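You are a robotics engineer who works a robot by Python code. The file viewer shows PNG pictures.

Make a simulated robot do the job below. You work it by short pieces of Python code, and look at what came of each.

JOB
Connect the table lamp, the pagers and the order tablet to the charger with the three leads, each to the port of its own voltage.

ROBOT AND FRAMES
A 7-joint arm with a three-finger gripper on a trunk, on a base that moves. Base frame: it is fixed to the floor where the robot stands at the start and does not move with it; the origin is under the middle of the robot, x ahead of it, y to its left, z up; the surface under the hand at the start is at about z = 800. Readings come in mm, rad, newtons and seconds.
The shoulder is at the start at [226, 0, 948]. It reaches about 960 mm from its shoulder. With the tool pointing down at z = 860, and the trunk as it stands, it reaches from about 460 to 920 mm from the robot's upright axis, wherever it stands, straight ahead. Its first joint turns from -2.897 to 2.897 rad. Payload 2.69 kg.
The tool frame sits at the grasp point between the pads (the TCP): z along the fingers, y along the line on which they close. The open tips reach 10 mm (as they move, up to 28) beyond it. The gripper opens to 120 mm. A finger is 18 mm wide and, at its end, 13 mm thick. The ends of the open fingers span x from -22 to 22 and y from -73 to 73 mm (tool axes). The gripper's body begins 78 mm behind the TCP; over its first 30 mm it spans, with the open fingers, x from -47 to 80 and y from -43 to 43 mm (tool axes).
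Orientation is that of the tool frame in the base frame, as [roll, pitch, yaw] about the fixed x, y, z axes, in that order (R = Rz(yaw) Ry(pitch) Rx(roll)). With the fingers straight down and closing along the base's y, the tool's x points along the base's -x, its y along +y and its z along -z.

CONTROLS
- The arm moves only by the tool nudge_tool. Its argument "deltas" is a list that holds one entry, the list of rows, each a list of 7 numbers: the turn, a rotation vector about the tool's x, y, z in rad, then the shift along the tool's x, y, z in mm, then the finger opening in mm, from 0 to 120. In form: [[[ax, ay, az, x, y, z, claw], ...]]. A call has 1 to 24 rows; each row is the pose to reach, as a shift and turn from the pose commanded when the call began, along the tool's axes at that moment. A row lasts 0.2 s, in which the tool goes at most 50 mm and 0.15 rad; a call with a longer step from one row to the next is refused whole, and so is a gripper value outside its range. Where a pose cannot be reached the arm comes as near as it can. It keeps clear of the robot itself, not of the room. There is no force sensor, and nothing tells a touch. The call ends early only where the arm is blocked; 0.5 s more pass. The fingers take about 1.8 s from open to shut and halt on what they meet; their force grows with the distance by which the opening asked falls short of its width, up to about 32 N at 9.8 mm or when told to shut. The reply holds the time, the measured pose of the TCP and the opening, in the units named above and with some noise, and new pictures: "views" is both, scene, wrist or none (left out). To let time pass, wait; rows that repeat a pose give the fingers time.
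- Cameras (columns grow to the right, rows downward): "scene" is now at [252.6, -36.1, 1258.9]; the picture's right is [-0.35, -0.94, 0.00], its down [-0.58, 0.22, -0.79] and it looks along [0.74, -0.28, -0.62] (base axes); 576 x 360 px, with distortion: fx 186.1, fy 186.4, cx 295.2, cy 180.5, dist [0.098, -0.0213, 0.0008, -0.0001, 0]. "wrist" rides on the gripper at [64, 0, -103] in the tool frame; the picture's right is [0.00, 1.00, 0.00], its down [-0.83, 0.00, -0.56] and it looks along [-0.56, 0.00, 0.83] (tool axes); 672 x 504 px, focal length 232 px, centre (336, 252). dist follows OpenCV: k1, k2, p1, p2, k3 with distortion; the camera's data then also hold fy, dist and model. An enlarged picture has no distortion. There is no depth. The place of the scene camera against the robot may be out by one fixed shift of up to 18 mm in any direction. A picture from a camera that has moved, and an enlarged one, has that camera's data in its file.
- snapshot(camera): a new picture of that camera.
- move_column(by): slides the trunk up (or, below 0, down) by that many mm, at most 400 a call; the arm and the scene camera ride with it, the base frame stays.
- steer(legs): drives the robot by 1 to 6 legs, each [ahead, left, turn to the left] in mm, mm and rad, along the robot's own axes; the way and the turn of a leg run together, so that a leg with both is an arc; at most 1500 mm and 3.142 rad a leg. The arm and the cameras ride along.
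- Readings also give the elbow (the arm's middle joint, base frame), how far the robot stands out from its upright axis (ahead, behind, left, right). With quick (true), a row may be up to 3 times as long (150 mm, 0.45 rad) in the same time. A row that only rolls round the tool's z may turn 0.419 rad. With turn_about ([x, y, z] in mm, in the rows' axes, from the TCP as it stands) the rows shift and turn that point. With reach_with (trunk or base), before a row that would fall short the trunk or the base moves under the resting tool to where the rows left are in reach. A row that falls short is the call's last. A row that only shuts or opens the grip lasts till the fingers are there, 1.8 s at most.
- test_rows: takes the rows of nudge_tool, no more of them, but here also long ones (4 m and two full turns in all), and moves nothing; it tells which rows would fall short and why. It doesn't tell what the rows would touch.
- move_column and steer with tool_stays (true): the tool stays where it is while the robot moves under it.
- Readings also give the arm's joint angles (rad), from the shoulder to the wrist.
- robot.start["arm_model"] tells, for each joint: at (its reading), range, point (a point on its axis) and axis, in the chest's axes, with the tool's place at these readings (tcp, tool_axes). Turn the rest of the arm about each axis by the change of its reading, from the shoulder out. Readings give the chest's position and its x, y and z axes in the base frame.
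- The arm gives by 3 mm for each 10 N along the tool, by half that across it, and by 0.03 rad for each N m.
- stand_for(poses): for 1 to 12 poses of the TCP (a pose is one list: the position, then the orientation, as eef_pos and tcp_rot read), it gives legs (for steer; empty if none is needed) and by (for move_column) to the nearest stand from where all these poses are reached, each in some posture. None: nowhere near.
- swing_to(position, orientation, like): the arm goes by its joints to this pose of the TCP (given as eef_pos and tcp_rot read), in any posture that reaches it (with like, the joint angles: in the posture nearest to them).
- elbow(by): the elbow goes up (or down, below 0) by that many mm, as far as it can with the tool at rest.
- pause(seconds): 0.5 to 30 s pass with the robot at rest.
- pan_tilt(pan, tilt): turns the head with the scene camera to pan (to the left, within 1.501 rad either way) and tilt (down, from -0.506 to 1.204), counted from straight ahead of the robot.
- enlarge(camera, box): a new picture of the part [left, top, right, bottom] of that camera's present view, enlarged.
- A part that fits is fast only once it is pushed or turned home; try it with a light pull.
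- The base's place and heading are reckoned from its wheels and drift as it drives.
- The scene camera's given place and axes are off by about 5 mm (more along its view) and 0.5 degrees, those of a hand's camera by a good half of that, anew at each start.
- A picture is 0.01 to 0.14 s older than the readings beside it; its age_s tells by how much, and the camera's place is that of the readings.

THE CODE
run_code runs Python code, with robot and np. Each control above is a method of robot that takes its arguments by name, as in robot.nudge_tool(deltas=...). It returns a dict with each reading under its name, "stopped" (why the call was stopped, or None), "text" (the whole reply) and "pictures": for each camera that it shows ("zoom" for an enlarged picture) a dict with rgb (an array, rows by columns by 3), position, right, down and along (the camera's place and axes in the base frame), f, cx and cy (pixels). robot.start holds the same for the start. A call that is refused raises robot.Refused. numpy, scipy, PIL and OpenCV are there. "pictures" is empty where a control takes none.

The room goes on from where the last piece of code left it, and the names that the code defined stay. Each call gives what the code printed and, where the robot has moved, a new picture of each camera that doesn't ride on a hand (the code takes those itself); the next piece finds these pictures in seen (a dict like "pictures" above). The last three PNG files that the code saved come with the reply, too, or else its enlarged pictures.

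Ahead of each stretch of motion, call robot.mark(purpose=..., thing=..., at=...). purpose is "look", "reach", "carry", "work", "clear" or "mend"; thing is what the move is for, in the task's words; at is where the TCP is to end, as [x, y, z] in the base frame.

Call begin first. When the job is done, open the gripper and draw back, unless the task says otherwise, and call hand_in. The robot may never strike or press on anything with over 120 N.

Request:
begin()

```text
The code runs in /workdir/runs/start0.
time: 0.0
eef_pos: [573.8, -44.7, 1054.2]
tcp_rot: [3.142, 0.001, -3.141]
gripper_width: 119.8
joint angles: [-0.949, 2.002, 0.906, 1.855, 0.908, 2.005, 1.934]
elbow: [432.8, 242.2, 1118.5]
trunk travel left (down, up): [-525.0, 88.0]
robot x, y, heading: [2.2, 0.7, -0.001]
stands out: [619.0, 306.0, 311.0, 306.0]
chest position: [125.3, -0.5, 947.4]
chest axes: [[1.0, 0.0, 0.0], [0.0, 1.0, 0.0], [0.0, 0.0, 1.0]]
head pan, tilt: [-0.358, 0.665]
at 0 s; pictures: scene
```

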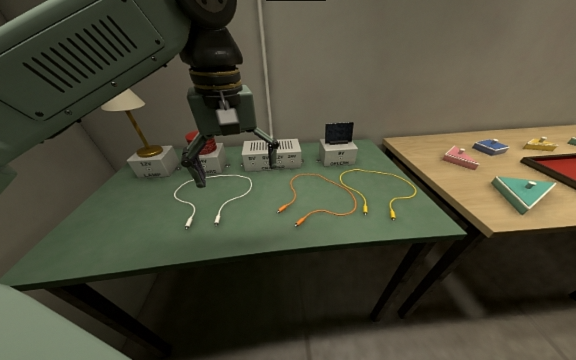

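```python
import numpy as np, cv2
from PIL import Image
print({k:v for k,v in robot.start.items() if k not in('pictures',)})
def save(p,name,scale=1):
    im=Image.fromarray(p['rgb'])
    if scale!=1: im=im.resize((int(im.width*scale),int(im.height*scale)),Image.LANCZOS)
    im.save(name)
def info(p): return {k:v for k,v in p.items() if k!='rgb'}
r=robot.snapshot(camera='wrist'); w0=r['pictures']['wrist']; print(info(w0)); save(w0,'w0.png',1.5)
r=robot.enlarge(camera='scene',box=[110,80,250,190]); z1=r['pictures']['zoom']; print(info(z1),z1['rgb'].shape); save(z1,'z1.png')
r=robot.enlarge(camera='scene',box=[230,100,370,190]); z2=r['pictures']['zoom']; print(info(z2)); save(z2,'z2.png')
```

```text
{'stopped': None, 'text': 'time: 0.0\neef_pos: [573.8, -44.7, 1054.2]\ntcp_rot: [3.142, 0.001, -3.141]\ngripper_width: 119.8\njoint angles: [-0.949, 2.002, 0.906, 1.855, 0.908, 2.005, 1.934]\nelbow: [432.8, 242.2, 1118.5]\ntrunk travel left (down, up): [-525.0, 88.0]\nrobot x, y, heading: [2.2, 0.7, -0.001]\nstands out: [619.0, 306.0, 311.0, 306.0]\nchest position: [125.3, -0.5, 947.4]\nchest axes: [[1.0, 0.0, 0.0], [0.0, 1.0, 0.0], [0.0, 0.0, 1.0]]\nhead pan, tilt: [-0.358, 0.665]', 'time': 0.0, 'eef_pos': [573.8, -44.7, 1054.2], 'tcp_rot': [3.142, 0.001, -3.141], 'gripper_width': 119.8, 'joint angles': [-0.949, 2.002, 0.906, 1.855, 0.908, 2.005, 1.934], 'elbow': [432.8, 242.2, 1118.5], 'trunk travel left (down, up)': [-525.0, 88.0], 'robot x, y, heading': [2.2, 0.7, -0.001], 'stands out': [619.0, 306.0, 311.0, 306.0], 'chest position': [125.3, -0.5, 947.4], 'chest axes': [[1.0, 0.0, 0.0], [0.0, 1.0, 0.0], [0.0, 0.0, 1.0]], 'head pan, tilt': [-0.358, 0.665], 'arm_model': {'at': [-0.94998, 2.00137, 0.90548, 1.85528, 0.90809, 2.00521, 1.934], 'range': [[-2.86234, 2.86234], [-1.15192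, 2.16421], [-2.56563, 2.56563], [0.03491, 2.56563], [-2.86234, 2.86234], [-2.00713, 2.00713], [-3.00197, 3.00197]], 'point': [[100.0, 0.0, 100.0], [100.0, 0.0, 0.0], [157.1, 79.8, 45.1], [307.6, 242.6, 170.0], [367.4, 163.3, 238.3], [446.3, -44.2, 341.4], [446.3, -44.2, 271.4]], 'axis': [[0.0, 0.0, -1.0], [0.8134, -0.5817, 0.0], [0.5286, 0.7392, 0.4173], [0.6931, -0.092, -0.7149], [0.322, -0.8478, 0.4214], [0.9348, 0.3551, 0.0001], [0.0003, -0.0005, -1.0]], 'slides': [False, False, False, False, False, False, False], 'tcp': [446.3, -44.3, 106.0], 'tool_axes': [[-1.0, 0.0002, -0.0003], [0.0002, 1.0, -0.0005], [0.0003, -0.0005, -1.0]]}}
{'position': array([ 508.4,  -43.7, 1156.5]), 'right': array([-0.0045,  1.    , -0.001 ]), 'down': array([0.8309, 0.0042, 0.5565]), 'along': array([ 0.5565,  0.0016, -0.8309]), 'f': 231.7, 'cx': 336.0, 'cy': 252.0, 'age_s': 0.04}
{'position': array([ 252.6,  -36.1, 1258.9]), 'right': array([-0.3506, -0.9365,  0.    ]), 'down': array([-0.5777,  0.2163, -0.7871]), 'along': array([ 0.7371, -0.2759, -0.6169]), 'f': 623.5, 'cx': 651.6, 'cy': 326.7, 'age_s': 0.034} (358, 576, 3)
{'position': array([ 252.6,  -36.1, 1258.9]), 'right': array([-0.3506, -0.9365,  0.    ]), 'down': array([-0.5777,  0.2163, -0.7871]), 'along': array([ 0.7371, -0.2759, -0.6169]), 'f': 752.6, 'cx': 269.1, 'cy': 319.8, 'age_s': 0.034}
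at 0 s; pictures: w0.png, z1.png, z2.png
```

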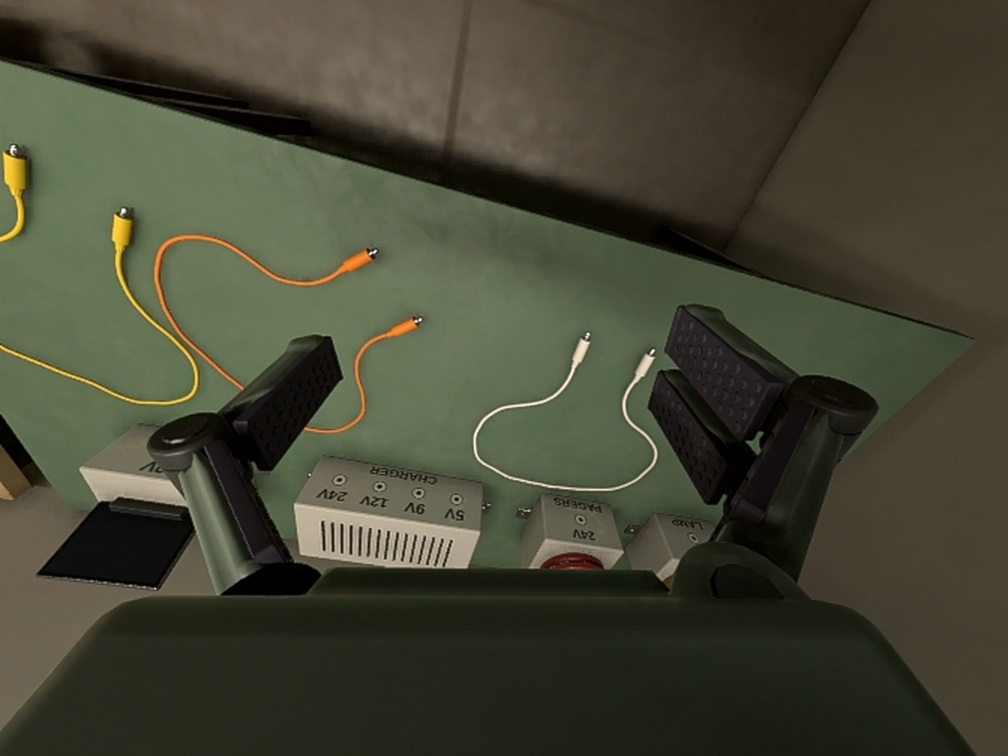

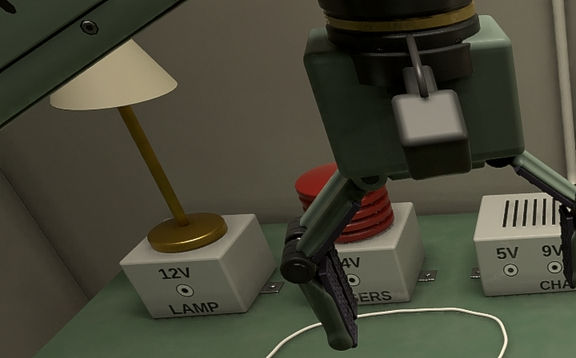

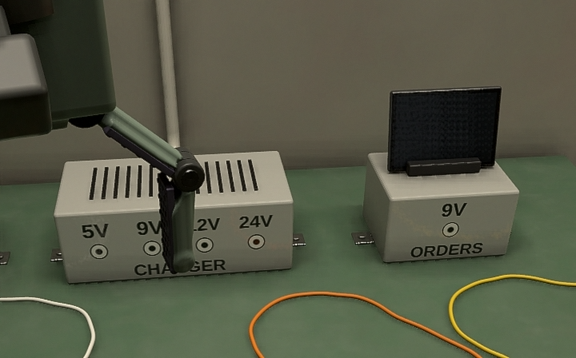

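```python
P={}
def zoom(cam,box,name):
    r=robot.enlarge(camera=cam,box=box); z=r['pictures']['zoom']; P[name]=z; save(z,name+'.png'); print(name,z['rgb'].shape,z['f'],z['cx'],z['cy']); return z
zoom('wrist',[180,280,340,400],'wa')
zoom('wrist',[330,290,490,410],'wb')
zoom('wrist',[200,140,300,240],'wc')
```

```text
wa (504, 672, 3) 973.2 655.2 -117.6
wb (504, 672, 3) 973.2 25.2 -159.6
wc (504, 672, 3) 1167.8 769.4 564.5
at 0 s; pictures: wa.png, wb.png, wc.png
```

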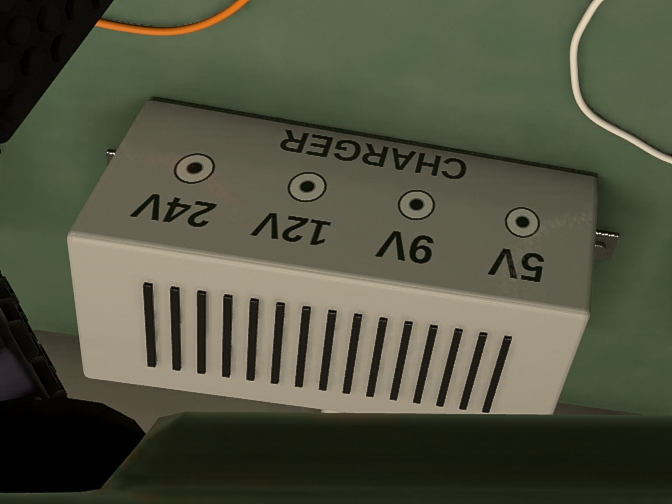

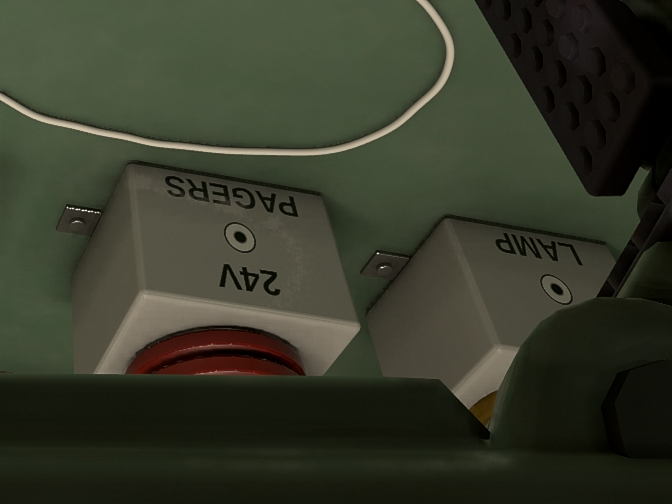

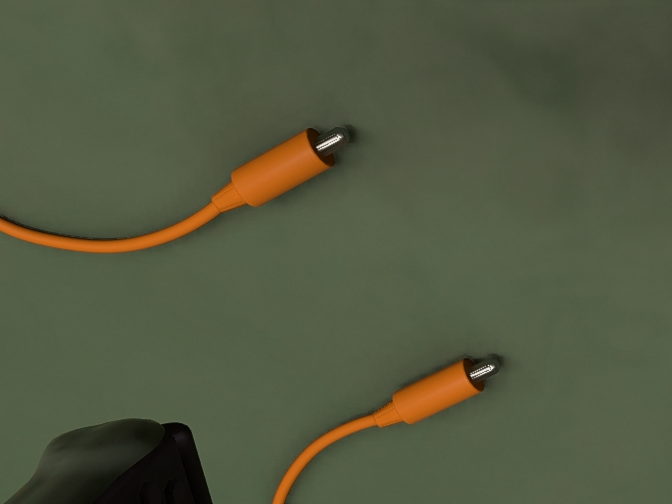

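```python
zoom('scene',[165,160,270,240],'sa')
zoom('scene',[265,160,370,240],'sb')
zoom('scene',[325,155,430,235],'sc')
```

```text
sa (358, 576, 3) 843.8 628.0 92.3
sb (358, 576, 3) 842.2 189.3 92.5
sc (358, 576, 3) 842.2 -71.4 114.7
at 0 s; pictures: sa.png, sb.png, sc.png
```

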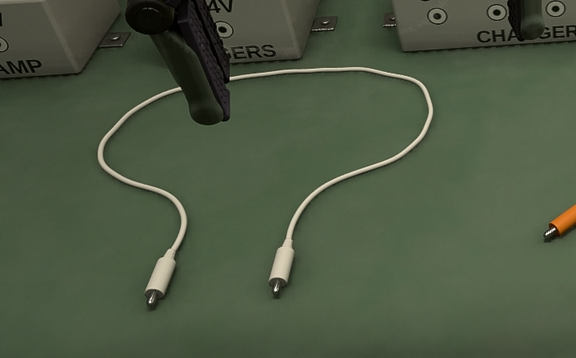

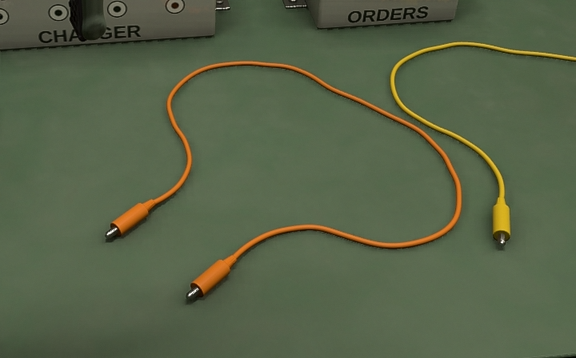

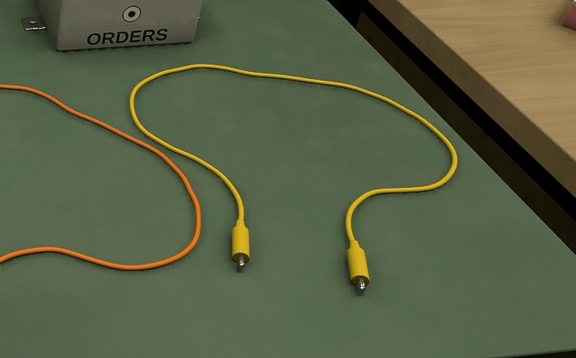

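```python
def ray(p,u,v):
    d=p['along']+p['right']*(u-p['cx'])/p['f']+p['down']*(v-p['cy'])/p['f']
    return np.array(p['position'],float), d/np.linalg.norm(d)
def onz(p,u,v,z):
    o,d=ray(p,u,v); return o+d*(z-o[2])/d[2]
def tri(obs):
    A=np.zeros((3,3));b=np.zeros(3)
    for p,u,v in obs:
        o,d=ray(p,u,v);M=np.eye(3)-np.outer(d,d);A+=M;b+=M@o
    x=np.linalg.solve(A,b)
    res=[np.linalg.norm(np.cross(x-ray(p,u,v)[0],ray(p,u,v)[1])) for p,u,v in obs]
    return x,np.round(res,1)
def proj(p,X):
    d=np.array(X)-p['position']; z=d@p['along']
    return np.array([p['cx']+p['f']*(d@p['right'])/z,p['cy']+p['f']*(d@p['down'])/z])
np.set_printoptions(precision=2,suppress=True)
P['z1']=z1;P['z2']=z2;P['w0']=w0
print('5V',tri([(z2,100,252),(P['wa'],522,222)]))
print('9V',tri([(z2,152,248),(P['wa'],416,205)]))
print('12V',tri([(z2,204,245),(P['wa'],307,187)]))
print('24V',tri([(z2,256,241),(P['wa'],194,168)]))
print('lamp',tri([(z1,185,291),(P['wb'],556,289)]))
print('pagers',tri([(z1,354,280),(P['wb'],240,237)]))
print('orange tip1',tri([(P['sb'],188,299),(P['wc'],347,133)]))
print('orange tip2',tri([(P['sb'],108,237),(P['wc'],499,364)]))
print('charger bottom corners',tri([(z2,67,282),(P['wa'],597,176)]),tri([(z2,291,268),(P['wa'],152,99)]))
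print('charger top corners',tri([(z2,54,215),(P['wa'],589,312)]),tri([(z2,294,202),(P['wa'],68,234)]))
for nm,u,v in [('c5',597,176),('c24',152,99)]: print(nm,onz(P['wa'],u,v,800))
for nm,u,v in [('pg',130,162),('pg',322,194),('l',445,216),('l',606,243)]: print(nm,onz(P['wb'],u,v,800))
for nm,u,v in [('c5',67,282),('c24',291,268),('o',385,262),('o',506,254)]: print(nm,onz(z2,u,v,800))
```

```text
5V (array([ 940.84, -107.77,  828.68]), array([5., 5.]))
9V (array([ 901.73, -155.1 ,  847.38]), array([4.9, 4.9]))
12V (array([ 883.56, -204.14,  851.09]), array([4.6, 4.6]))
24V (array([ 869.68, -254.44,  852.24]), array([3.8, 3.8]))
lamp (array([1099.72,  302.6 ,  791.71]), array([1.8, 1.8]))
pagers (array([1069.59,   97.16,  777.56]), array([0.4, 0.4]))
orange tip1 (array([ 595.2 , -166.3 ,  795.18]), array([3.4, 3.4]))
orange tip2 (array([ 671.  , -131.36,  791.87]), array([3.1, 3.1]))
charger bottom corners (array([952.44, -69.91, 790.53]), array([5.3, 5.3])) (array([ 873.7 , -295.22,  806.14]), array([3.2, 3.2]))
charger top corners (array([941.35, -69.44, 880.16]), array([4.9, 4.9])) (array([ 865.97, -293.01,  891.15]), array([3.2, 3.2]))
c5 [942.6  -74.32 800.  ]
c24 [ 883.69 -303.32  800.  ]
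pg [965.98  17.27 800.  ]
pg [994.13 130.92 800.  ]
l [1014.48  207.58  800.  ]
l [1040.56  312.12  800.  ]
c5 [936.35 -64.14 800.  ]
c24 [ 877.81 -295.46  800.  ]
o [ 852.54 -396.27  800.  ]
o [ 819.65 -529.76  800.  ]
at 0 s; pictures: none, as the robot has not moved
```

```python
zoom('scene',[175,80,295,195],'sg')
zoom('scene',[85,75,215,190],'sl')
zoom('wrist',[350,205,462,289],'ww')
```

```text
sg (358, 576, 3) 593.0 473.1 312.1
sl (358, 576, 3) 603.1 727.5 328.2
ww (504, 672, 3) 1390.3 -84.0 282.0
at 0 s; pictures: sg.png, sl.png, ww.png
```

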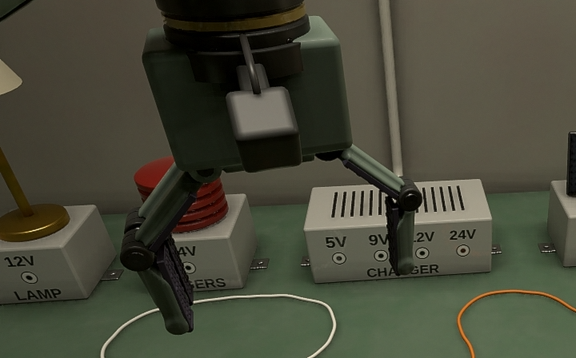

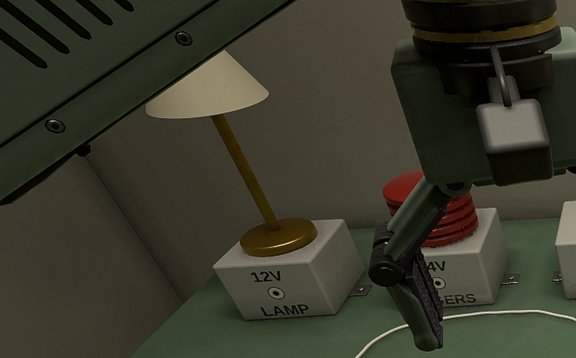

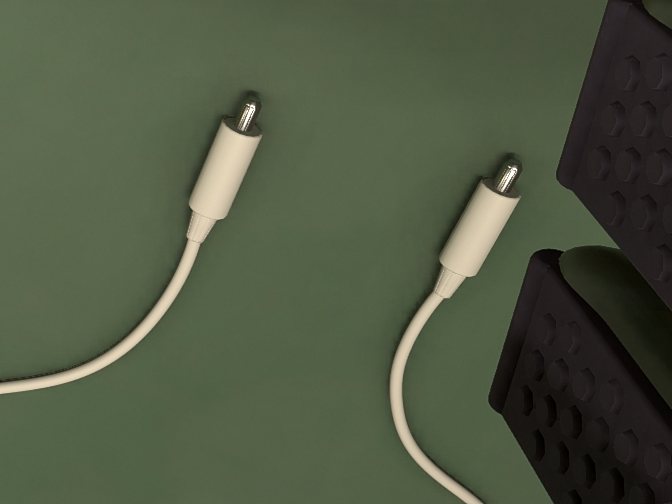

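```python
zoom('wrist',[0,90,112,174],'wy')
zoom('wrist',[400,190,600,400],'wf2')
zoom('wrist',[20,200,260,400],'wf1')
```

```text
wy (504, 672, 3) 1390.3 2016.0 972.0
wf2 (504, 672, 3) 556.1 -57.6 148.8
wf1 (504, 672, 3) 583.9 829.9 131.0
at 0 s; pictures: wy.png, wf2.png, wf1.png
```

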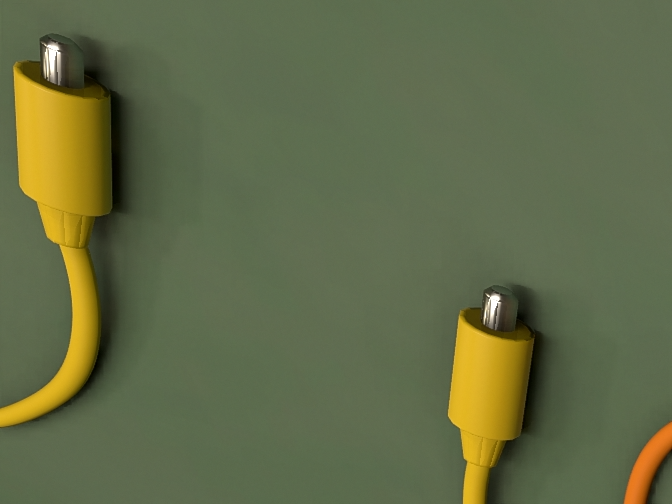

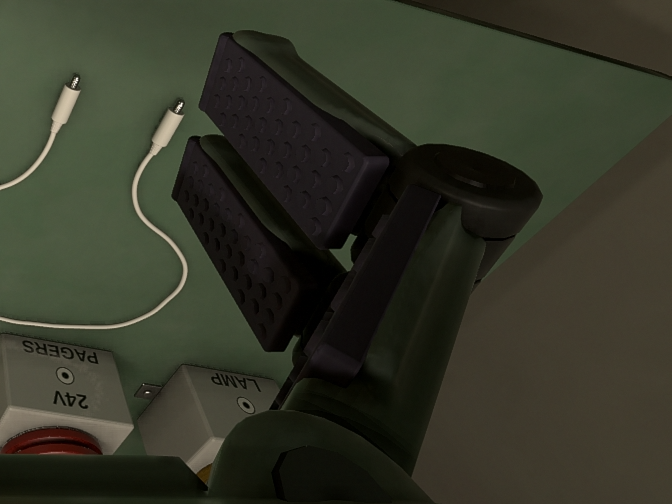

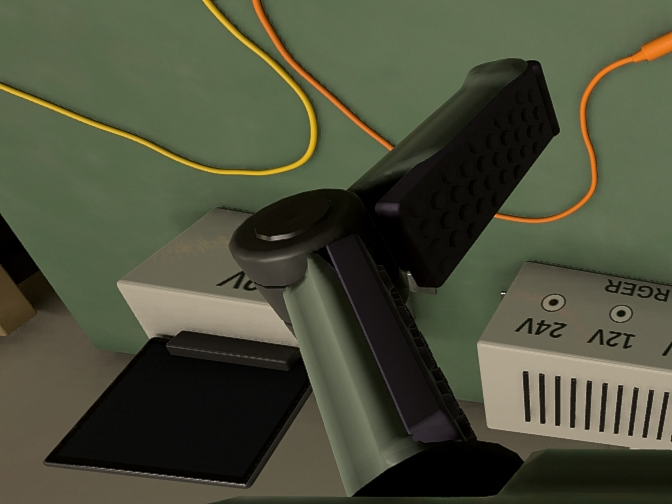

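```python
from scipy.spatial.transform import Rotation as Rot
th=np.radians(-14.15); A=np.array([np.cos(th),np.sin(th),0]); L=np.array([-np.sin(th),np.cos(th),0]); Z=np.array([0,0,1.])
def T(X): X=np.array(X); return np.array([X@A,X@L,X[2]])
def onplane(p,u,v,n,c):
    o,d=ray(p,u,v); return o+d*(c-o@n)/(d@n)
for nm,p,u,v in [('5',P['wa'],522,222),('9',P['wa'],416,205),('12',P['wa'],307,187),('24',P['wa'],194,168),('pag',P['wb'],240,237),('lamp',P['wb'],556,289),('ctop',P['wa'],589,312),('ctop',P['wa'],68,234),('pagtop',P['wb'],143,291),('pagtop',P['wb'],360,325)]:
    X=onplane(p,u,v,A,932); print(nm,X,T(X))
for nm,u,v in [('5',100,252),('9',152,248),('12',204,245),('24',256,241),('ord',451,229)]:
    X=onplane(z2,u,v,A,923.5); print('scene',nm,X,T(X))
# plug dims
def plug(p,tip,front,back,z=807):
    t,f,b=[onz(p,*q,z) for q in (tip,front,back)]
    d=(t-b)/np.linalg.norm(t-b)
    print('tip',t,'front',f,'back',b,'pin',np.linalg.norm(t-f).round(1),'body',np.linalg.norm(f-b).round(1),'yaw',np.degrees(np.arctan2(d[1],d[0])).round(1))
plug(P['ww'],(253,92),(243,127),(208,209))
plug(P['ww'],(514,157),(502,188),(458,266))
plug(P['wc'],(348,130),(321,146),(243,188))
plug(P['wc'],(500,363),(474,374),(402,407))
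plug(P['wy'],(60,35),(62,79),(66,200))
plug(P['wy'],(501,286),(497,324),(485,426))
print('dia',np.linalg.norm(onz(P['ww'],224,119,807)-onz(P['ww'],262,135,807)), 'pin',np.linalg.norm(onz(P['ww'],241,105,807)-onz(P['ww'],257,111,807)))
def length(p,pts):
    X=np.array([onz(p,u,v,802) for u,v in pts]); return np.linalg.norm(np.diff(X,axis=0),axis=1).sum(),X
wl,Wc=length(P['sa'],[(172,250),(183,228),(182,210),(168,194),(135,184),(110,172),(100,155),(108,134),(135,108),(180,89),(230,78),(290,70),(360,69),(410,79),(426,92),(431,112),(422,137),(395,158),(350,174),(315,192),(296,215),(289,238)])
ol,Oc=length(P['sb'],[(155,202),(178,186),(189,163),(185,140),(172,118),(170,100),(185,78),(215,66),(250,63),(295,68),(335,90),(380,110),(420,132),(447,158),(459,190),(456,220),(435,238),(400,245),(365,242),(335,232),(305,227),(270,234),(236,256)])
yl,Yc=length(P['sc'],[(241,220),(238,198),(220,174),(190,156),(155,138),(135,118),(133,95),(155,76),(200,66),(260,75),(330,83),(380,97),(420,119),(447,143),(455,162),(445,181),(420,189),(380,191),(358,200),(349,218),(352,240)])
print(wl,ol,yl)
print(np.array([T(x) for x in Wc]));print(np.array([T(x) for x in Oc]));print(np.array([T(x) for x in Yc]))
print('edge',T(onz(w0,0,40,800)),T(onz(w0,648,226,800)))
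# pad corners in tool frame
R0=Rot.from_euler('xyz',robot.start['tcp_rot']).as_matrix(); p0=np.array(robot.start['eef_pos'])
def tocam(p,R,t):
    q=dict(p); q['position']=R.T@(p['position']-t)
    for k in('right','down','along'): q[k]=R.T@p[k]
    return q
q=tocam(P['wf2'],R0,p0); print(info(q))
for uv in [(222,35),(200,107),(190,138),(173,198),(370,165),(323,247),(265,350)]: print(uv,onplane(q,*uv,np.array([0,1,0]),60))
q=tocam(P['wf1'],R0,p0)
for uv in [(539,62),(559,132),(398,203),(438,286)]: print(uv,onplane(q,*uv,np.array([0,1,0]),-60))
```

```text
5 [ 933.23 -110.81  837.24] [932.   120.69 837.24]
9 [ 919.91 -163.64  837.29] [932.    66.21 837.29]
12 [ 906.6  -216.42  837.05] [932.    11.78 837.05]
24 [ 893.2  -269.58  836.61] [932.   -43.05 836.61]
pag [979.93  74.45 837.79] [932.   311.74 837.79]
lamp [1026.69  259.93  838.5 ] [932.   503.03 838.5 ]
ctop [942.49 -74.05 881.46] [932.   158.6  881.46]
ctop [ 884.01 -306.04  881.49] [932.   -80.65 881.49]
pagtop [965.41  16.83 877.95] [932.   252.32 877.95]
pagtop [994.1  130.64 878.66] [932.   369.7  878.66]
scene 5 [ 926.66 -102.09  834.86] [923.5  127.54 834.86]
scene 9 [ 913.61 -153.84  835.95] [923.5   74.17 835.95]
scene 12 [ 900.45 -206.06  835.82] [923.5   20.32 835.82]
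scene 24 [ 887.12 -258.93  836.92] [923.5  -34.21 836.92]
scene ord [ 835.72 -462.78  837.39] [ 923.5  -244.44  837.39]
tip [678.63  50.08 807.  ] front [689.5   48.78 807.  ] back [716.36  42.18 807.  ] pin 10.9 body 27.7 yaw 168.2
tip [698.69 127.35 807.  ] front [708.87 126.36 807.  ] back [735.86 119.6  807.  ] pin 10.2 body 27.8 yaw 168.2
tip [ 592.26 -165.23  807.  ] front [ 596.78 -173.96  807.  ] back [ 608.99 -199.62  807.  ] pin 9.8 body 28.4 yaw 115.9
tip [ 664.6  -130.37  807.  ] front [ 668.5 -139.3  807. ] back [ 680.46 -164.71  807.  ] pin 9.7 body 28.1 yaw 114.8
tip [ 509.22 -452.27  807.  ] front [ 516.98 -457.87  807.  ] back [ 539.54 -474.49  807.  ] pin 9.6 body 28.0 yaw 143.8
tip [ 556.32 -388.7   807.  ] front [ 564.28 -394.4   807.  ] back [ 586.79 -410.84  807.  ] pin 9.8 body 27.9 yaw 144.0
dia 12.419481640721088 pin 5.064384230777502
689.8707067764656 692.3661721023078 684.8502236479353
[[688.89 303.35 802.  ]
 [709.84 301.93 802.  ]
 [728.68 308.11 802.  ]
 [747.28 323.76 802.  ]
 [761.39 352.45 802.  ]
 [777.55 376.55 802.  ]
 [799.09 391.79 802.  ]
 [825.28 394.95 802.  ]
 [858.32 384.55 802.  ]
 [881.64 354.29 802.  ]
 [893.39 314.6  802.  ]
 [899.8  263.54 802.  ]
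 [894.3  200.56 802.  ]
 [873.95 153.98 802.  ]
 [853.19 138.3  802.  ]
 [824.67 131.95 802.  ]
 [792.67 136.99 802.  ]
 [769.22 156.38 802.  ]
 [754.36 189.38 802.  ]
 [737.07 213.01 802.  ]
 [714.01 222.69 802.  ]
 [691.31 223.24 802.  ]]
[[ 702.89    2.64  802.  ]
 [ 718.01  -16.33  802.  ]
 [ 742.86  -27.62  802.  ]
 [ 770.69  -27.42  802.  ]
 [ 799.92  -19.5   802.  ]
 [ 824.43  -20.09  802.  ]
 [ 854.51  -36.44  802.  ]
 [ 869.58  -65.71  802.  ]
 [ 870.62  -98.36  802.  ]
 [ 858.41 -137.9   802.  ]
 [ 822.35 -166.15  802.  ]
 [ 790.78 -197.6   802.  ]
 [ 759.02 -222.28  802.  ]
 [ 725.77 -233.4   802.  ]
 [ 689.78 -229.87  802.  ]
 [ 659.86 -216.38  802.  ]
 [ 644.51 -195.02  802.  ]
 [ 640.86 -167.92  802.  ]
 [ 646.4  -143.85  802.  ]
 [ 658.18 -124.83  802.  ]
 [ 665.39 -104.26  802.  ]
 [ 661.5   -77.58  802.  ]
 [ 643.77  -49.91  802.  ]]
[[ 678.11 -259.03  802.  ]
 [ 701.46 -266.33  802.  ]
 [ 729.88 -263.    802.  ]
 [ 753.99 -246.79  802.  ]
 [ 779.84 -225.49  802.  ]
 [ 808.37 -216.91  802.  ]
 [ 841.27 -225.28  802.  ]
 [ 867.84 -254.63  802.  ]
 [ 878.96 -302.34  802.  ]
 [ 858.49 -352.78  802.  ]
 [ 839.08 -411.71  802.  ]
 [ 813.56 -446.19  802.  ]
 [ 779.36 -463.94  802.  ]
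 [ 746.1  -468.08  802.  ]
 [ 722.58 -460.24  802.  ]
 [ 701.9  -438.52  802.  ]
 [ 695.34 -413.38  802.  ]
 [ 696.67 -380.74  802.  ]
 [ 688.93 -358.31  802.  ]
 [ 671.04 -341.5   802.  ]
 [ 649.13 -332.27  802.  ]]
edge [ 547.28 -305.99  800.  ] [549.03 647.16 800.  ]
{'position': array([  65.3 ,    1.  , -102.37]), 'right': array([0., 1., 0.]), 'down': array([-0.83,  0.  , -0.56]), 'along': array([-0.56,  0.  ,  0.83]), 'f': 556.1, 'cx': -57.6, 'cy': 148.8, 'age_s': 0.04}
(222, 35) [20.37 60.    8.39]
(200, 107) [ 2.89 60.    8.57]
(190, 138) [-5.72 60.    8.9 ]
(173, 198) [-23.59  60.     8.47]
(370, 165) [ 21.13  60.   -39.91]
(323, 247) [  5.16  60.   -39.32]
(265, 350) [-21.16  60.   -38.53]
(539, 62) [  8.92 -60.     7.7 ]
(559, 132) [ -8.44 -60.     7.17]
(398, 203) [ 10.63 -60.   -39.31]
(438, 286) [ -5.77 -60.   -40.01]
at 0 s; pictures: none, as the robot has not moved
```

```python
def corr(p,off=8.5*A-8*L):
    q=dict(p); q['position']=np.array(p['position'])+off; return q
zl=corr(z1); sl=corr(P['sl']); zo=corr(z2); sg=corr(P['sg'])
for uv in [(120,262),(244,256),(256,214),(150,219)]: print('lampbox top',T(onz(zl,*uv,878)))
for uv in [(150,318),(253,313)]: print('lampbox bot',T(onz(zl,*uv,800)))
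print('pole foot',T(onz(zl,184,224,890)))
pf=onz(zl,184,224,890); ap=pf@A
for uv in [(50,103),(177,84),(124,106),(132,40)]: print('shade',T(onplane(zl,*uv,A,ap)))
for uv in [(417,203),(424,243)]: print('pagerbox',T(onz(zl,*uv,878)))
for uv in [(295,190),(394,220),(393,205),(330,165),(360,243)]: print('pagers',T(onplane(zl,*uv,A,ap)),T(onz(zl,*uv,878)))
for uv in [(390,90),(500,87),(388,173),(495,166),(408,175)]: print('tablet',T(onplane(zo,*uv,A,ap)),T(onz(zo,*uv,878)))
for uv in [(368,154),(388,200),(519,193)]: print('ordbox',T(onz(zo,*uv,878)))
zoom('scene',[175,120,235,180],'sp')
zoom('wrist',[335,335,435,395],'wp')
```

```text
lampbox top [931.55 554.54 878.  ]
lampbox top [929.48 419.08 878.  ]
lampbox top [1035.44  444.74  878.  ]
lampbox top [1036.35  573.4   878.  ]
lampbox bot [928.78 557.39 800.  ]
lampbox bot [925.52 436.99 800.  ]
pole foot [993.94 508.35 890.  ]
shade [ 993.94  577.42 1038.26]
shade [ 993.94  444.03 1053.35]
shade [ 993.94  506.93 1032.47]
shade [ 993.94  467.49 1097.6 ]
pagerbox [1043.98  244.44  878.  ]
pagerbox [936.54 217.11 878.  ]
pagers [993.94 366.66 927.19] [1102.44  418.24  878.  ]
pagers [993.94 263.06 880.73] [999.22 264.83 878.  ]
pagers [993.94 259.17 901.3 ] [1041.62  274.84  878.  ]
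pagers [993.94 317.37 956.41] [1183.61  394.77  878.  ]
pagers [993.94 312.76 850.71] [945.03 293.11 878.  ]
tablet [ 993.94 -187.26  969.34] [1224.75 -252.24  878.  ]
tablet [ 993.94 -303.83  967.53] [1218.78 -402.95  878.  ]
tablet [ 993.94 -194.5   875.47] [ 989.11 -193.09  878.  ]
tablet [ 993.94 -315.76  877.17] [ 992.36 -315.03  878.  ]
tablet [ 993.94 -217.43  871.73] [ 982.1 -213.6  878. ]
ordbox [1037.5  -181.39  878.  ]
ordbox [ 930.32 -179.02  878.  ]
ordbox [ 929.7  -318.57  878.  ]
sp (358, 576, 3) 1134.2 821.8 361.5
wp (504, 672, 3) 1557.1 6.7 -507.4
at 0 s; pictures: sp.png, wp.png
```

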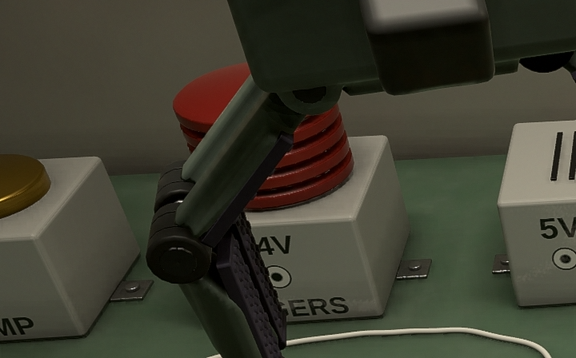

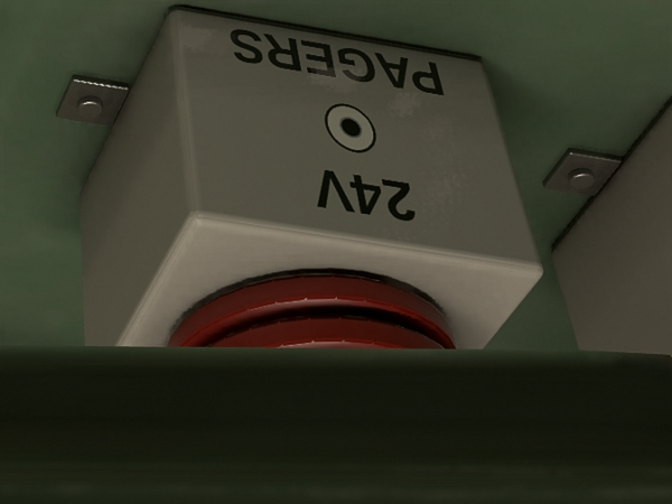

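```python
am=robot.start['arm_model']; q0=np.array(am['at']); PT=np.array(am['point']); AX=np.array(am['axis']); AX/=np.linalg.norm(AX,axis=1)[:,None]; RNG=np.array(am['range'])
TC0=np.array(am['tcp']); RT0=np.array(am['tool_axes']).T
def fk(q,full=False):
    R=np.eye(3);t=np.zeros(3);pts=[];axs=[]
    for i in range(7):
        p=R@PT[i]+t;a=R@AX[i];pts.append(p);axs.append(a)
        Ri=Rot.from_rotvec(a*(q[i]-q0[i])).as_matrix()
        R=Ri@R;t=Ri@(t-p)+p
    X=R@TC0+t;Rt=R@RT0
    return (X,Rt,np.array(pts),np.array(axs)) if full else (X,Rt)
def ik(X,Rt,q,it=60,null=0.0):
    q=q.copy();mid=RNG.mean(1);half=(RNG[:,1]-RNG[:,0])/2
    for k in range(it):
        x,r,pts,axs=fk(q,True)
        e=np.r_[(X-x)/300,Rot.from_matrix(Rt@r.T).as_rotvec()]
        J=np.vstack([np.cross(axs,x-pts).T/300,axs.T])
        free=np.ones(7,bool)
        for _ in range(3):
            Jf=J*free
            Ji=Jf.T@np.linalg.inv(Jf@Jf.T+1e-4*np.eye(6))
            dq=Ji@e
            if null and k<it-8:
                u=(q-mid)/half; dq+=(np.diag(free*1.)-Ji@Jf)@(-null*u**7)
            bad=((q+dq>RNG[:,1])&(q>=RNG[:,1]-1e-6))|((q+dq<RNG[:,0])&(q<=RNG[:,0]+1e-6))
            if not (bad&free).any():break
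            free&=~bad
        q=np.clip(q+np.clip(dq,-.3,.3),RNG[:,0],RNG[:,1])
    x,r=fk(q);return q,np.linalg.norm(X-x),np.linalg.norm(Rot.from_matrix(Rt@r.T).as_rotvec())
def Rtool(yaw,lean=0.):
    # yaw: direction of the plug tip (tool -x) in the base frame, deg; lean>0: wrist to the right
    Rd=np.diag([-1.,1,-1])
    return Rot.from_euler('z',yaw,degrees=True).as_matrix()@Rot.from_euler('x',lean,degrees=True).as_matrix()@Rd
def B(a,l,z): return a*A+l*L+z*Z
YA=np.degrees(th)
def sim(stand,legs,null=0.05):
    bx,by,bh=stand; Rb=Rot.from_euler('z',bh,degrees=True).as_matrix(); ch=np.array([bx,by,0])+Rb@np.array([125.3,0,947.4])
    q=q0.copy(); X=Rb@TC0+ch; yaw=bh; lean=0
    for nm,X1,y1,l1 in legs:
        worst=0;qs=[]
        for s in np.linspace(0,1,13)[1:]:
            Xs=X+(X1-X)*s+Z*(60*np.sin(np.pi*s) if nm!='first' else 0)
            q,e,er=ik(Rb.T@(Xs-ch),Rb.T@Rtool(yaw+(y1-yaw)*s,lean+(l1-lean)*s),q,it=16,null=null); worst=max(worst,e,er*300);qs.append(q)
        el=fk(q,True)[2][3]
        qs=np.array(qs); mg=np.minimum(qs-RNG[:,0],RNG[:,1]-qs).min(0)
        print(f'{nm:7s}',q,'err',round(worst,1),'elbow',el.round(0),'minmargin',mg.argmin()+1,mg.min().round(2))
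        X,yaw,lean=X1,y1,l1
def ins(l,lean): return B(909,l,837)-Rtool(YA,lean)[:,2]*22
W1=np.array([731,121,829.]);W2=np.array([712,43,829.]);O1=np.array([678,-160,829.]);O2=np.array([607,-195,829.]);Y1=np.array([583,-408,829.]);Y2=np.array([535.5,-471.5,829])
legs=[('first',W1,168,0),('12V',ins(12,0),YA,0),('W2',W2,168,0),('lamp',ins(503,42),YA,42),('O1',O1,115,0),('24V',ins(-43,0),YA,0),('O2',O2,116,0),('pagers',ins(312,45),YA,45),('Y1',Y1,144,0),('orders',ins(-253,0),YA,0),('Y2',Y2,144,0),('9V',ins(66,0),YA,0)]
for st in [(190,80,0),(170,100,-14),(150,0,0)]:
    print(st,T([st[0],st[1],0])); sim(st,legs)
print(robot.test_rows(deltas=[[[0,0,-1.5,0,0,50,40],[0,0,-2.93,-150,160,150,40]]])['text'])
```

```text
(190, 80, 0) [164.68 124.02   0.  ]
first   [-1.4   1.92  1.32  2.36  1.15  1.49 -0.78] err 0.0 elbow [192. 325. 130.] minmargin 6 0.09
12V     [-0.23  1.8   1.43  1.52  1.35  1.72  2.07] err 0.0 elbow [448.  45.  87.] minmargin 6 0.25
W2      [-1.17  1.89  1.28  2.42  1.14  1.51 -1.07] err 0.0 elbow [262. 299. 124.] minmargin 4 0.15
lamp    [-0.81  2.01  1.81  1.6   1.78  1.68  2.67] err 0.0 elbow [351. 216. 147.] minmargin 6 0.01
O1      [-0.48  2.01  1.41  2.25  1.13  1.41 -0.64] err 0.0 elbow [403. 117. 159.] minmargin 6 0.04
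24V     [-0.09  1.8   1.45  1.43  1.35  1.72  2.02] err 0.0 elbow [451.  -3.  87.] minmargin 2 0.22
O2      [-0.27  1.92  1.35  2.31  1.17  1.5  -0.94] err 0.0 elbow [432.  58. 130.] minmargin 2 0.2
pagers  [-0.47  2.06  1.85  1.68  1.62  1.86  2.32] err 0.0 elbow [403. 115. 161.] minmargin 6 0.01
Y1      [ 0.37  2.01  1.66  1.7   1.14  1.44 -1.39] err 0.0 elbow [ 393. -150.  150.] minmargin 6 0.0
orders  [0.55 1.8  1.57 0.74 1.42 1.74 2.08] err 0.0 elbow [ 380. -214.   81.] minmargin 2 0.21
Y2      [ 0.59  1.89  1.62  1.49  1.24  1.55 -1.45] err 0.0 elbow [ 364. -220.  113.] minmargin 2 0.23
9V      [-0.35  1.77  1.39  1.58  1.36  1.74  2.13] err 0.0 elbow [442.  88.  78.] minmargin 6 0.23
(170, 100, -14) [140.4  138.52   0.  ]
first   [-1.66  1.9   1.36  2.26  1.19  1.52 -0.66] err 0.0 elbow [103. 340. 123.] minmargin 6 0.09
12V     [-0.54  1.8   1.44  1.49  1.35  1.72  2.16] err 0.0 elbow [418. 148.  87.] minmargin 6 0.25
W2      [-1.49  1.89  1.32  2.35  1.17  1.52 -0.92] err 0.0 elbow [162. 335. 122.] minmargin 2 0.21
lamp    [-1.04  2.    1.85  1.47  1.8   1.62  2.77] err 0.0 elbow [296. 270. 140.] minmargin 6 0.01
O1      [-0.84  2.01  1.41  2.25  1.13  1.42 -0.52] err 0.0 elbow [341. 219. 157.] minmargin 6 0.04
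24V     [-0.41  1.8   1.46  1.42  1.35  1.72  2.1 ] err 0.0 elbow [435. 106.  87.] minmargin 2 0.22
O2      [-0.67  1.92  1.33  2.34  1.16  1.5  -0.83] err 0.0 elbow [385. 181. 130.] minmargin 2 0.2
pagers  [-0.75  2.05  1.86  1.62  1.67  1.82  2.41] err 0.0 elbow [360. 198. 156.] minmargin 6 0.01
Y1      [-0.    2.02  1.63  1.78  1.14  1.42 -1.35] err 0.0 elbow [425. -34. 155.] minmargin 6 0.0
orders  [0.2  1.8  1.55 0.84 1.41 1.74 2.09] err 0.0 elbow [ 437. -103.   82.] minmargin 2 0.2
Y2      [ 0.22  1.9   1.59  1.61  1.24  1.54 -1.44] err 0.0 elbow [ 425. -109.  117.] minmargin 2 0.22
9V      [-0.65  1.77  1.4   1.53  1.37  1.75  2.23] err 0.0 elbow [401. 185.  78.] minmargin 6 0.22
(150, 0, 0) [145.45  36.67   0.  ]
first   [-1.48  1.9   1.39  2.19  1.2   1.52 -0.51] err 0.0 elbow [164. 335. 121.] minmargin 6 0.09
12V     [-0.39  1.8   1.43  1.52  1.34  1.72  2.23] err 0.0 elbow [436. 101.  87.] minmargin 6 0.26
W2      [-1.35  1.89  1.34  2.3   1.18  1.52 -0.77] err 0.0 elbow [208. 324. 120.] minmargin 2 0.21
lamp    [-0.83  1.98  1.87  1.38  1.82  1.56  2.87] err 0.0 elbow [351. 223. 134.] minmargin 6 0.01
O1      [-0.76  2.    1.39  2.29  1.13  1.42 -0.41] err 0.0 elbow [360. 197. 157.] minmargin 6 0.05
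24V     [-0.27  1.8   1.45  1.47  1.35  1.71  2.15] err 0.0 elbow [446.  60.  88.] minmargin 2 0.23
O2      [-0.6   1.92  1.3   2.41  1.14  1.49 -0.72] err 0.0 elbow [397. 161. 131.] minmargin 4 0.16
pagers  [-0.59  2.03  1.85  1.6   1.72  1.79  2.49] err 0.0 elbow [390. 154. 152.] minmargin 6 0.01
Y1      [ 0.1   2.04  1.59  1.91  1.13  1.4  -1.34] err 0.0 elbow [417. -66. 162.] minmargin 6 0.01
orders  [0.28 1.8  1.52 1.03 1.4  1.73 2.06] err 0.0 elbow [ 427. -132.   83.] minmargin 2 0.2
Y2      [ 0.33  1.91  1.55  1.77  1.23  1.53 -1.46] err 0.0 elbow [ 410. -142.  121.] minmargin 2 0.21
9V      [-0.5   1.77  1.39  1.54  1.38  1.75  2.31] err 0.0 elbow [426. 137.  76.] minmargin 6 0.21
every row is in reach
at 0 s; pictures: scene
```

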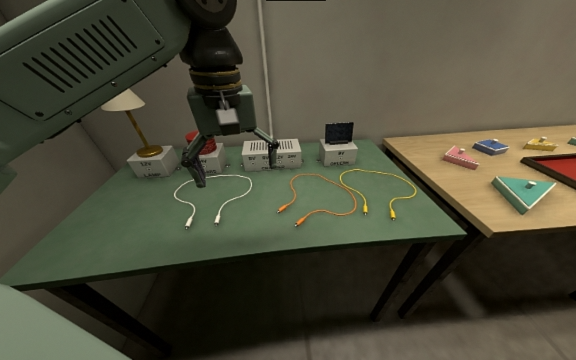

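```python
LOG=[]
def pose(r): return np.array(r['eef_pos'],float),Rot.from_euler('xyz',r['tcp_rot']).as_matrix()
robot.mark(purpose='reach',thing='white lead',at=[744,-5,1054])
r=robot.steer(legs=[[170,40,0]]); print(r['text'])
Xc,Rc=pose(r); gc=120.
def zoom(cam,box,name,show=True):
    r=robot.enlarge(camera=cam,box=[int(round(b)) for b in box]); z=dict(r['pictures']['zoom']); P[name]=z
    if 'eef_pos' in r: z['X'],z['R']=pose(r)
    if show: save(z,name+'.png')
    return z
def snap(name,show=True,scale=1.5):
    r=robot.snapshot(camera='wrist'); z=dict(r['pictures']['wrist']); P[name]=z
    if 'eef_pos' in r: z['X'],z['R']=pose(r)
    if show: save(z,name+'.png',scale)
    return z,r
w1,r=snap('w1'); print(r.keys()); print(info(w1))
```

```text
time: 1.7
eef_pos: [743.5, -2.1, 1053.7]
tcp_rot: [3.141, 0.0, -3.138]
gripper_width: 119.8
joint angles: [-0.949, 2.002, 0.906, 1.855, 0.908, 2.005, 1.934]
elbow: [605.7, 284.4, 1120.1]
trunk travel left (down, up): [-525.0, 88.0]
robot x, y, heading: [167.5, 40.2, 0.008]
stands out: [619.0, 306.0, 311.0, 306.0]
chest position: [295.9, 40.2, 948.3]
chest axes: [[1.0, 0.0044, -0.0002], [-0.0044, 1.0, -0.0001], [0.0002, 0.0001, 1.0]]
head pan, tilt: [-0.358, 0.665]
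dict_keys(['stopped', 'text', 'taken', 'pictures'])
{'position': array([ 677.6,   -1.2, 1156.3]), 'right': array([-0.01,  1.  , -0.  ]), 'down': array([0.83, 0.01, 0.56]), 'along': array([ 0.56,  0.  , -0.83]), 'f': 231.7, 'cx': 336.0, 'cy': 252.0, 'age_s': 0.045}
at 2 s; pictures: scene, w1.png
```

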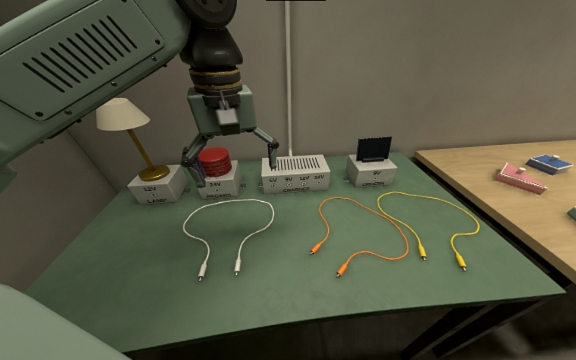

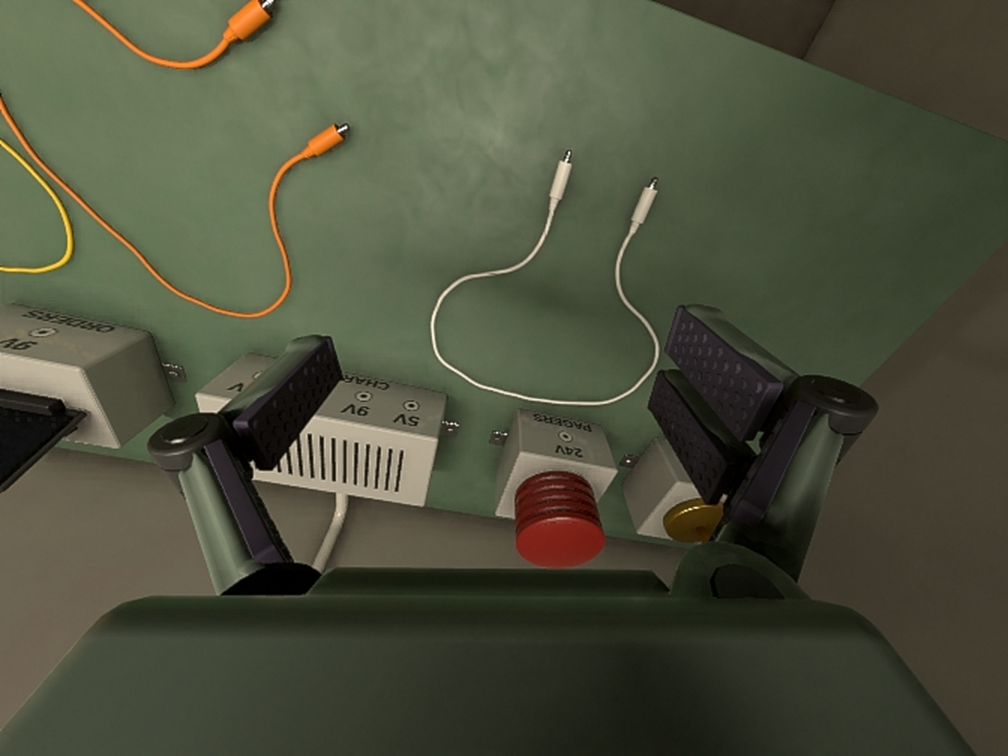

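```python
np.set_printoptions(precision=4,suppress=True)
for i in range(4):
    z,r=snap('tmp',False); print(z['position'],z['right'],z['along'],r['taken'])
np.set_printoptions(precision=2,suppress=True)
zoom('wrist',[350,85,462,169],'w1a'); zoom('wrist',[300,265,460,385],'w1b'); zoom('scene',[85,90,255,215],'s1a')
zoom('wrist',[200,230,312,314],'w1c',False);zoom('wrist',[0,190,112,274],'w1d',False);zoom('wrist',[150,50,262,134],'w1e',False)
print(r['text'])
```

```text
[ 677.6   -1.2 1156.3] [-0.008   1.     -0.0018] [ 0.5552  0.0029 -0.8317] 
[ 677.6   -1.2 1156.3] [-0.008   1.     -0.0018] [ 0.5552  0.0029 -0.8317] 
[ 677.6   -1.2 1156.3] [-0.008   1.     -0.0018] [ 0.5552  0.0029 -0.8317] 
[ 677.6   -1.2 1156.3] [-0.008   1.     -0.0018] [ 0.5552  0.0029 -0.8317] 
taken
at 2 s; pictures: w1a.png, w1b.png, s1a.png
```

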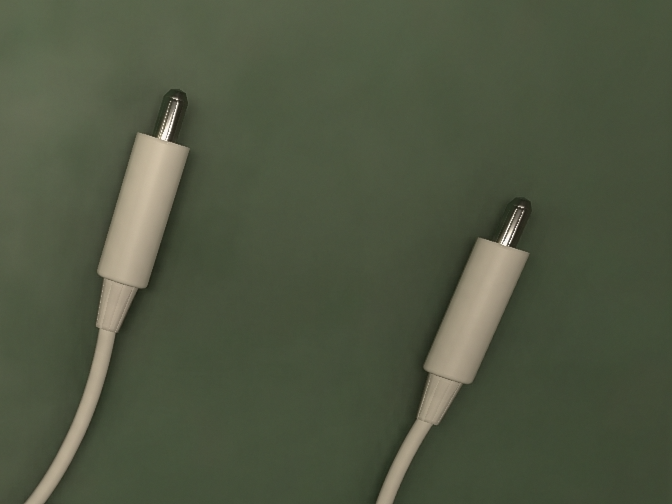

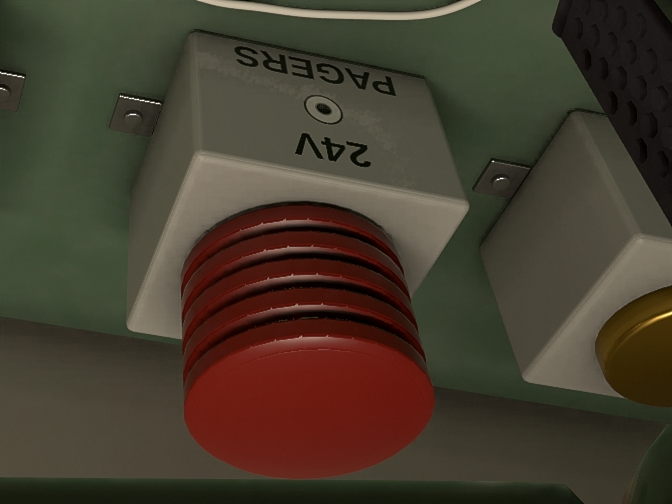

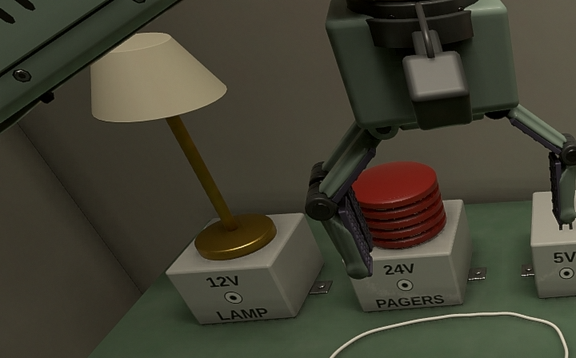

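```python
a=P['w1a'];b=P['w1b']
print('W2 rear',tri([(P['ww'],208,209),(a,122,279)]),'W2 front',tri([(P['ww'],243,127),(a,163,141)]))
print('W1 rear',tri([(P['ww'],458,266),(a,448,376)]),'W1 front',tri([(P['ww'],502,188),(a,502,245)]))
print('pager sock',tri([(P['wb'],240,237),(b,323,109)]))
print('screw',tri([(P['wb'],384,269),(b,500,183)]),tri([(P['wb'],78,224),(b,132,117)]))
print('pag corner',tri([(P['wb'],130,162),(b,192,30)]),tri([(P['wb'],360,325),(b,468,206)]))
plug(a,(178,89),(163,141),(122,279),806);plug(a,(523,198),(502,245),(448,376),806)
print('dia',np.linalg.norm(onz(a,137,134,806)-onz(a,189,148,806)))
for uv in [(192,30),(425,77),(570,110)]: print('bot',T(onz(b,*uv,800)))
for uv in [(198,151),(468,206),(128,330),(300,202),(638,236),(524,378)]: print('top',T(onz(b,*uv,878)))
for z in (930,940,950):
    pts=np.array([T(onz(b,*uv,z)) for uv in [(184,400),(434,400),(310,478),(310,337),(220,455),(400,450),(220,355),(400,360)]])
    M=np.c_[2*pts[:,:2],np.ones(len(pts))];s=np.linalg.lstsq(M,(pts[:,:2]**2).sum(1),rcond=None)[0];print(z,s[:2],np.sqrt(s[2]+s[0]**2+s[1]**2))
s1=corr(P['s1a'])
for z in (1020,1035,1050):
    pts=np.array([T(onz(s1,*uv,z)) for uv in [(92,113),(105,120),(140,121),(180,114),(210,103),(226,90)]])
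    M=np.c_[2*pts[:,:2],np.ones(len(pts))];s=np.linalg.lstsq(M,(pts[:,:2]**2).sum(1),rcond=None)[0];print('shade',z,s[:2],np.sqrt(s[2]+s[0]**2+s[1]**2))
print('pole',T(onz(s1,231,226,892)))
for uv in [(327,25),(345,125),(518,105),(510,20),(352,0),(475,0)]:
    X=onplane(s1,*uv,np.array([1,0,0]),743.5); print('hand',X-Xc)
```

```text
W2 rear (array([715.66,  43.27, 807.82]), array([1.3, 1.3])) W2 front (array([689.36,  49.93, 806.92]), array([1.1, 1.1]))
W1 rear (array([734.92, 120.31, 808.39]), array([1.3, 1.3])) W1 front (array([708.13, 126.75, 808.23]), array([0.9, 0.9]))
pager sock (array([972.33,  74.06, 842.74]), array([1.5, 1.5]))
screw (array([1053.03,  177.84,  809.93]), array([1.4, 1.4])) (array([1011.61,   -9.75,  807.77]), array([1.3, 1.3]))
pag corner (array([959.69,  17.86, 804.48]), array([1.4, 1.4])) (array([989.15, 130.22, 881.59]), array([1.3, 1.3]))
tip [679.8   53.35 806.  ] front [689.13  51.19 806.  ] back [715.58  44.78 806.  ] pin 9.6 body 27.2 yaw 166.5
tip [699.08 130.92 806.  ] front [708.15 128.53 806.  ] back [735.09 122.47 806.  ] pin 9.4 body 27.6 yaw 166.8
dia 11.673038285835226
bot [928.83 254.26 800.  ]
bot [928.16 371.21 800.  ]
bot [930.   449.41 800.  ]
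top [928.24 253.91 878.  ]
top [930.51 372.1  878.  ]
top [1049.02  254.82  878.  ]
top [946.05 303.34 878.  ]
top [929.36 450.59 878.  ]
top [1036.93  451.02  878.  ]
930 [1010.04  321.9 ] 50.86488914031084
940 [994.45 314.95] 48.61721396841039
950 [978.87 307.99] 46.369538796494396
shade 1020 [1068.61  563.67] 62.492638502854255
shade 1035 [1027.74  534.61] 58.56722151145098
shade 1050 [986.88 505.56] 54.64180452009652
pole [994.86 512.4  892.  ]
hand [  0.    39.67 130.6 ]
hand [ 0.   46.72 79.68]
hand [  0.   -47.36  77.55]
hand [  0.   -49.05 124.98]
hand [  0.    25.37 140.78]
hand [  0.   -32.43 136.26]
at 2 s; pictures: none, as the robot has not moved
```

```python
def mkrows(f,vmax=42.,wmax=0.142,ease=True,nmin=2):
    S=np.linspace(0,1,401); ps=[f(s) for s in S]
    d=[0]
    for (X0,R0,_),(X1,R1,_) in zip(ps[:-1],ps[1:]):
        d.append(max(np.linalg.norm(X1-X0)/vmax,Rot.from_matrix(R1@R0.T).magnitude()/wmax,1e-7))
    c=np.cumsum(d); tot=c[-1]
    n=max(nmin,int(np.ceil(tot+(1.4 if ease else 0))))
    w=np.ones(n)
    if ease and n>=5: w[0]=.55;w[-1]=.35;w[-2]=.75
    elif ease and n>=2: w[-1]=.6
    cs=np.cumsum(w)/w.sum()*tot
    return [f(float(np.interp(x,c,S))) for x in cs]
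def torows(ps,X0,R0):
    rows=[];prev=np.zeros(3)
    for X,R,g in ps:
        rv=Rot.from_matrix(R0.T@R).as_rotvec(); n=np.linalg.norm(rv)
        if n>1e-6:
            alt=rv*(1-2*np.pi/n)
            if np.linalg.norm(alt-prev)<np.linalg.norm(rv-prev): rv=alt
        prev=rv
        rows.append([float(x) for x in np.r_[rv,R0.T@(X-X0),g]])
    return rows
def test(ps):
    idx=np.unique(np.round(np.linspace(0,len(ps)-1,min(24,len(ps)))).astype(int))
    return robot.test_rows(deltas=[torows([ps[i] for i in idx],Xc,Rc)])['text']
def go(ps,verbose=True):
    global Xc,Rc,gc,last
    k=int(np.ceil(len(ps)/24)); 
    for ch in np.array_split(np.arange(len(ps)),k):
        part=[ps[i] for i in ch]
        r=robot.nudge_tool(deltas=[torows(part,Xc,Rc)],views='none'); last=r
        Xc,Rc,gc=part[-1]; Xm,Rm=pose(r); LOG.append((Xc.copy(),Rc.copy(),Xm,Rm,r['joint angles']))
        if verbose: print('t',r['time'],'meas',Xm,'meas-cmd(tool)',Rc.T@(Xm-Xc),'rot deg',np.degrees(Rot.from_matrix(Rc.T@Rm).as_rotvec()),'grip',r['gripper_width'],'q',np.array(r['joint angles']),'stopped',r['stopped'])
        if r['stopped'] or np.linalg.norm(Xm-Xc)>8:
            print(r['text']); raise RuntimeError('stopped')
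    return r
def sm(s): s=np.clip(s,0,1); return s*s*(3-2*s)
def dirv(y): return np.array([np.cos(np.radians(y)),np.sin(np.radians(y)),0])
def bez(pts,s):
    pts=[np.array(p,float) for p in pts]
    while len(pts)>1: pts=[p*(1-s)+q*s for p,q in zip(pts[:-1],pts[1:])]
    return pts[0]
Xs=Xc.copy(); Xh=np.array([731.5,122.5,885.])
f=lambda s:(bez([Xs,[735,122.5,960],Xh],s),Rtool(0.2+166.6*s),120-80*min(1,s*1.3))
ps=mkrows(f); print(len(ps),test(ps))
robot.mark(purpose='reach',thing='white lead, first plug',at=[731.5,122.5,831])
go(ps)
z,r=snap('h1'); print(info(z))
```

```text
22 every row is in reach
t 6.5 meas [733.1 123.8 884.4] meas-cmd(tool) [ 1.26 -1.63  0.6 ] rot deg [ 0.03 -0.17 -0.19] grip 40.4 q [-1.45  1.93  1.22  2.21  1.07  1.62 -0.61] stopped None
{'position': array([794.5, 109.7, 988.1]), 'right': array([-0.22, -0.97, -0.  ]), 'down': array([-0.81,  0.18,  0.56]), 'along': array([-0.54,  0.12, -0.83]), 'f': 231.7, 'cx': 336.0, 'cy': 252.0, 'age_s': 0.048}
at 7 s; pictures: scene, h1.png
```

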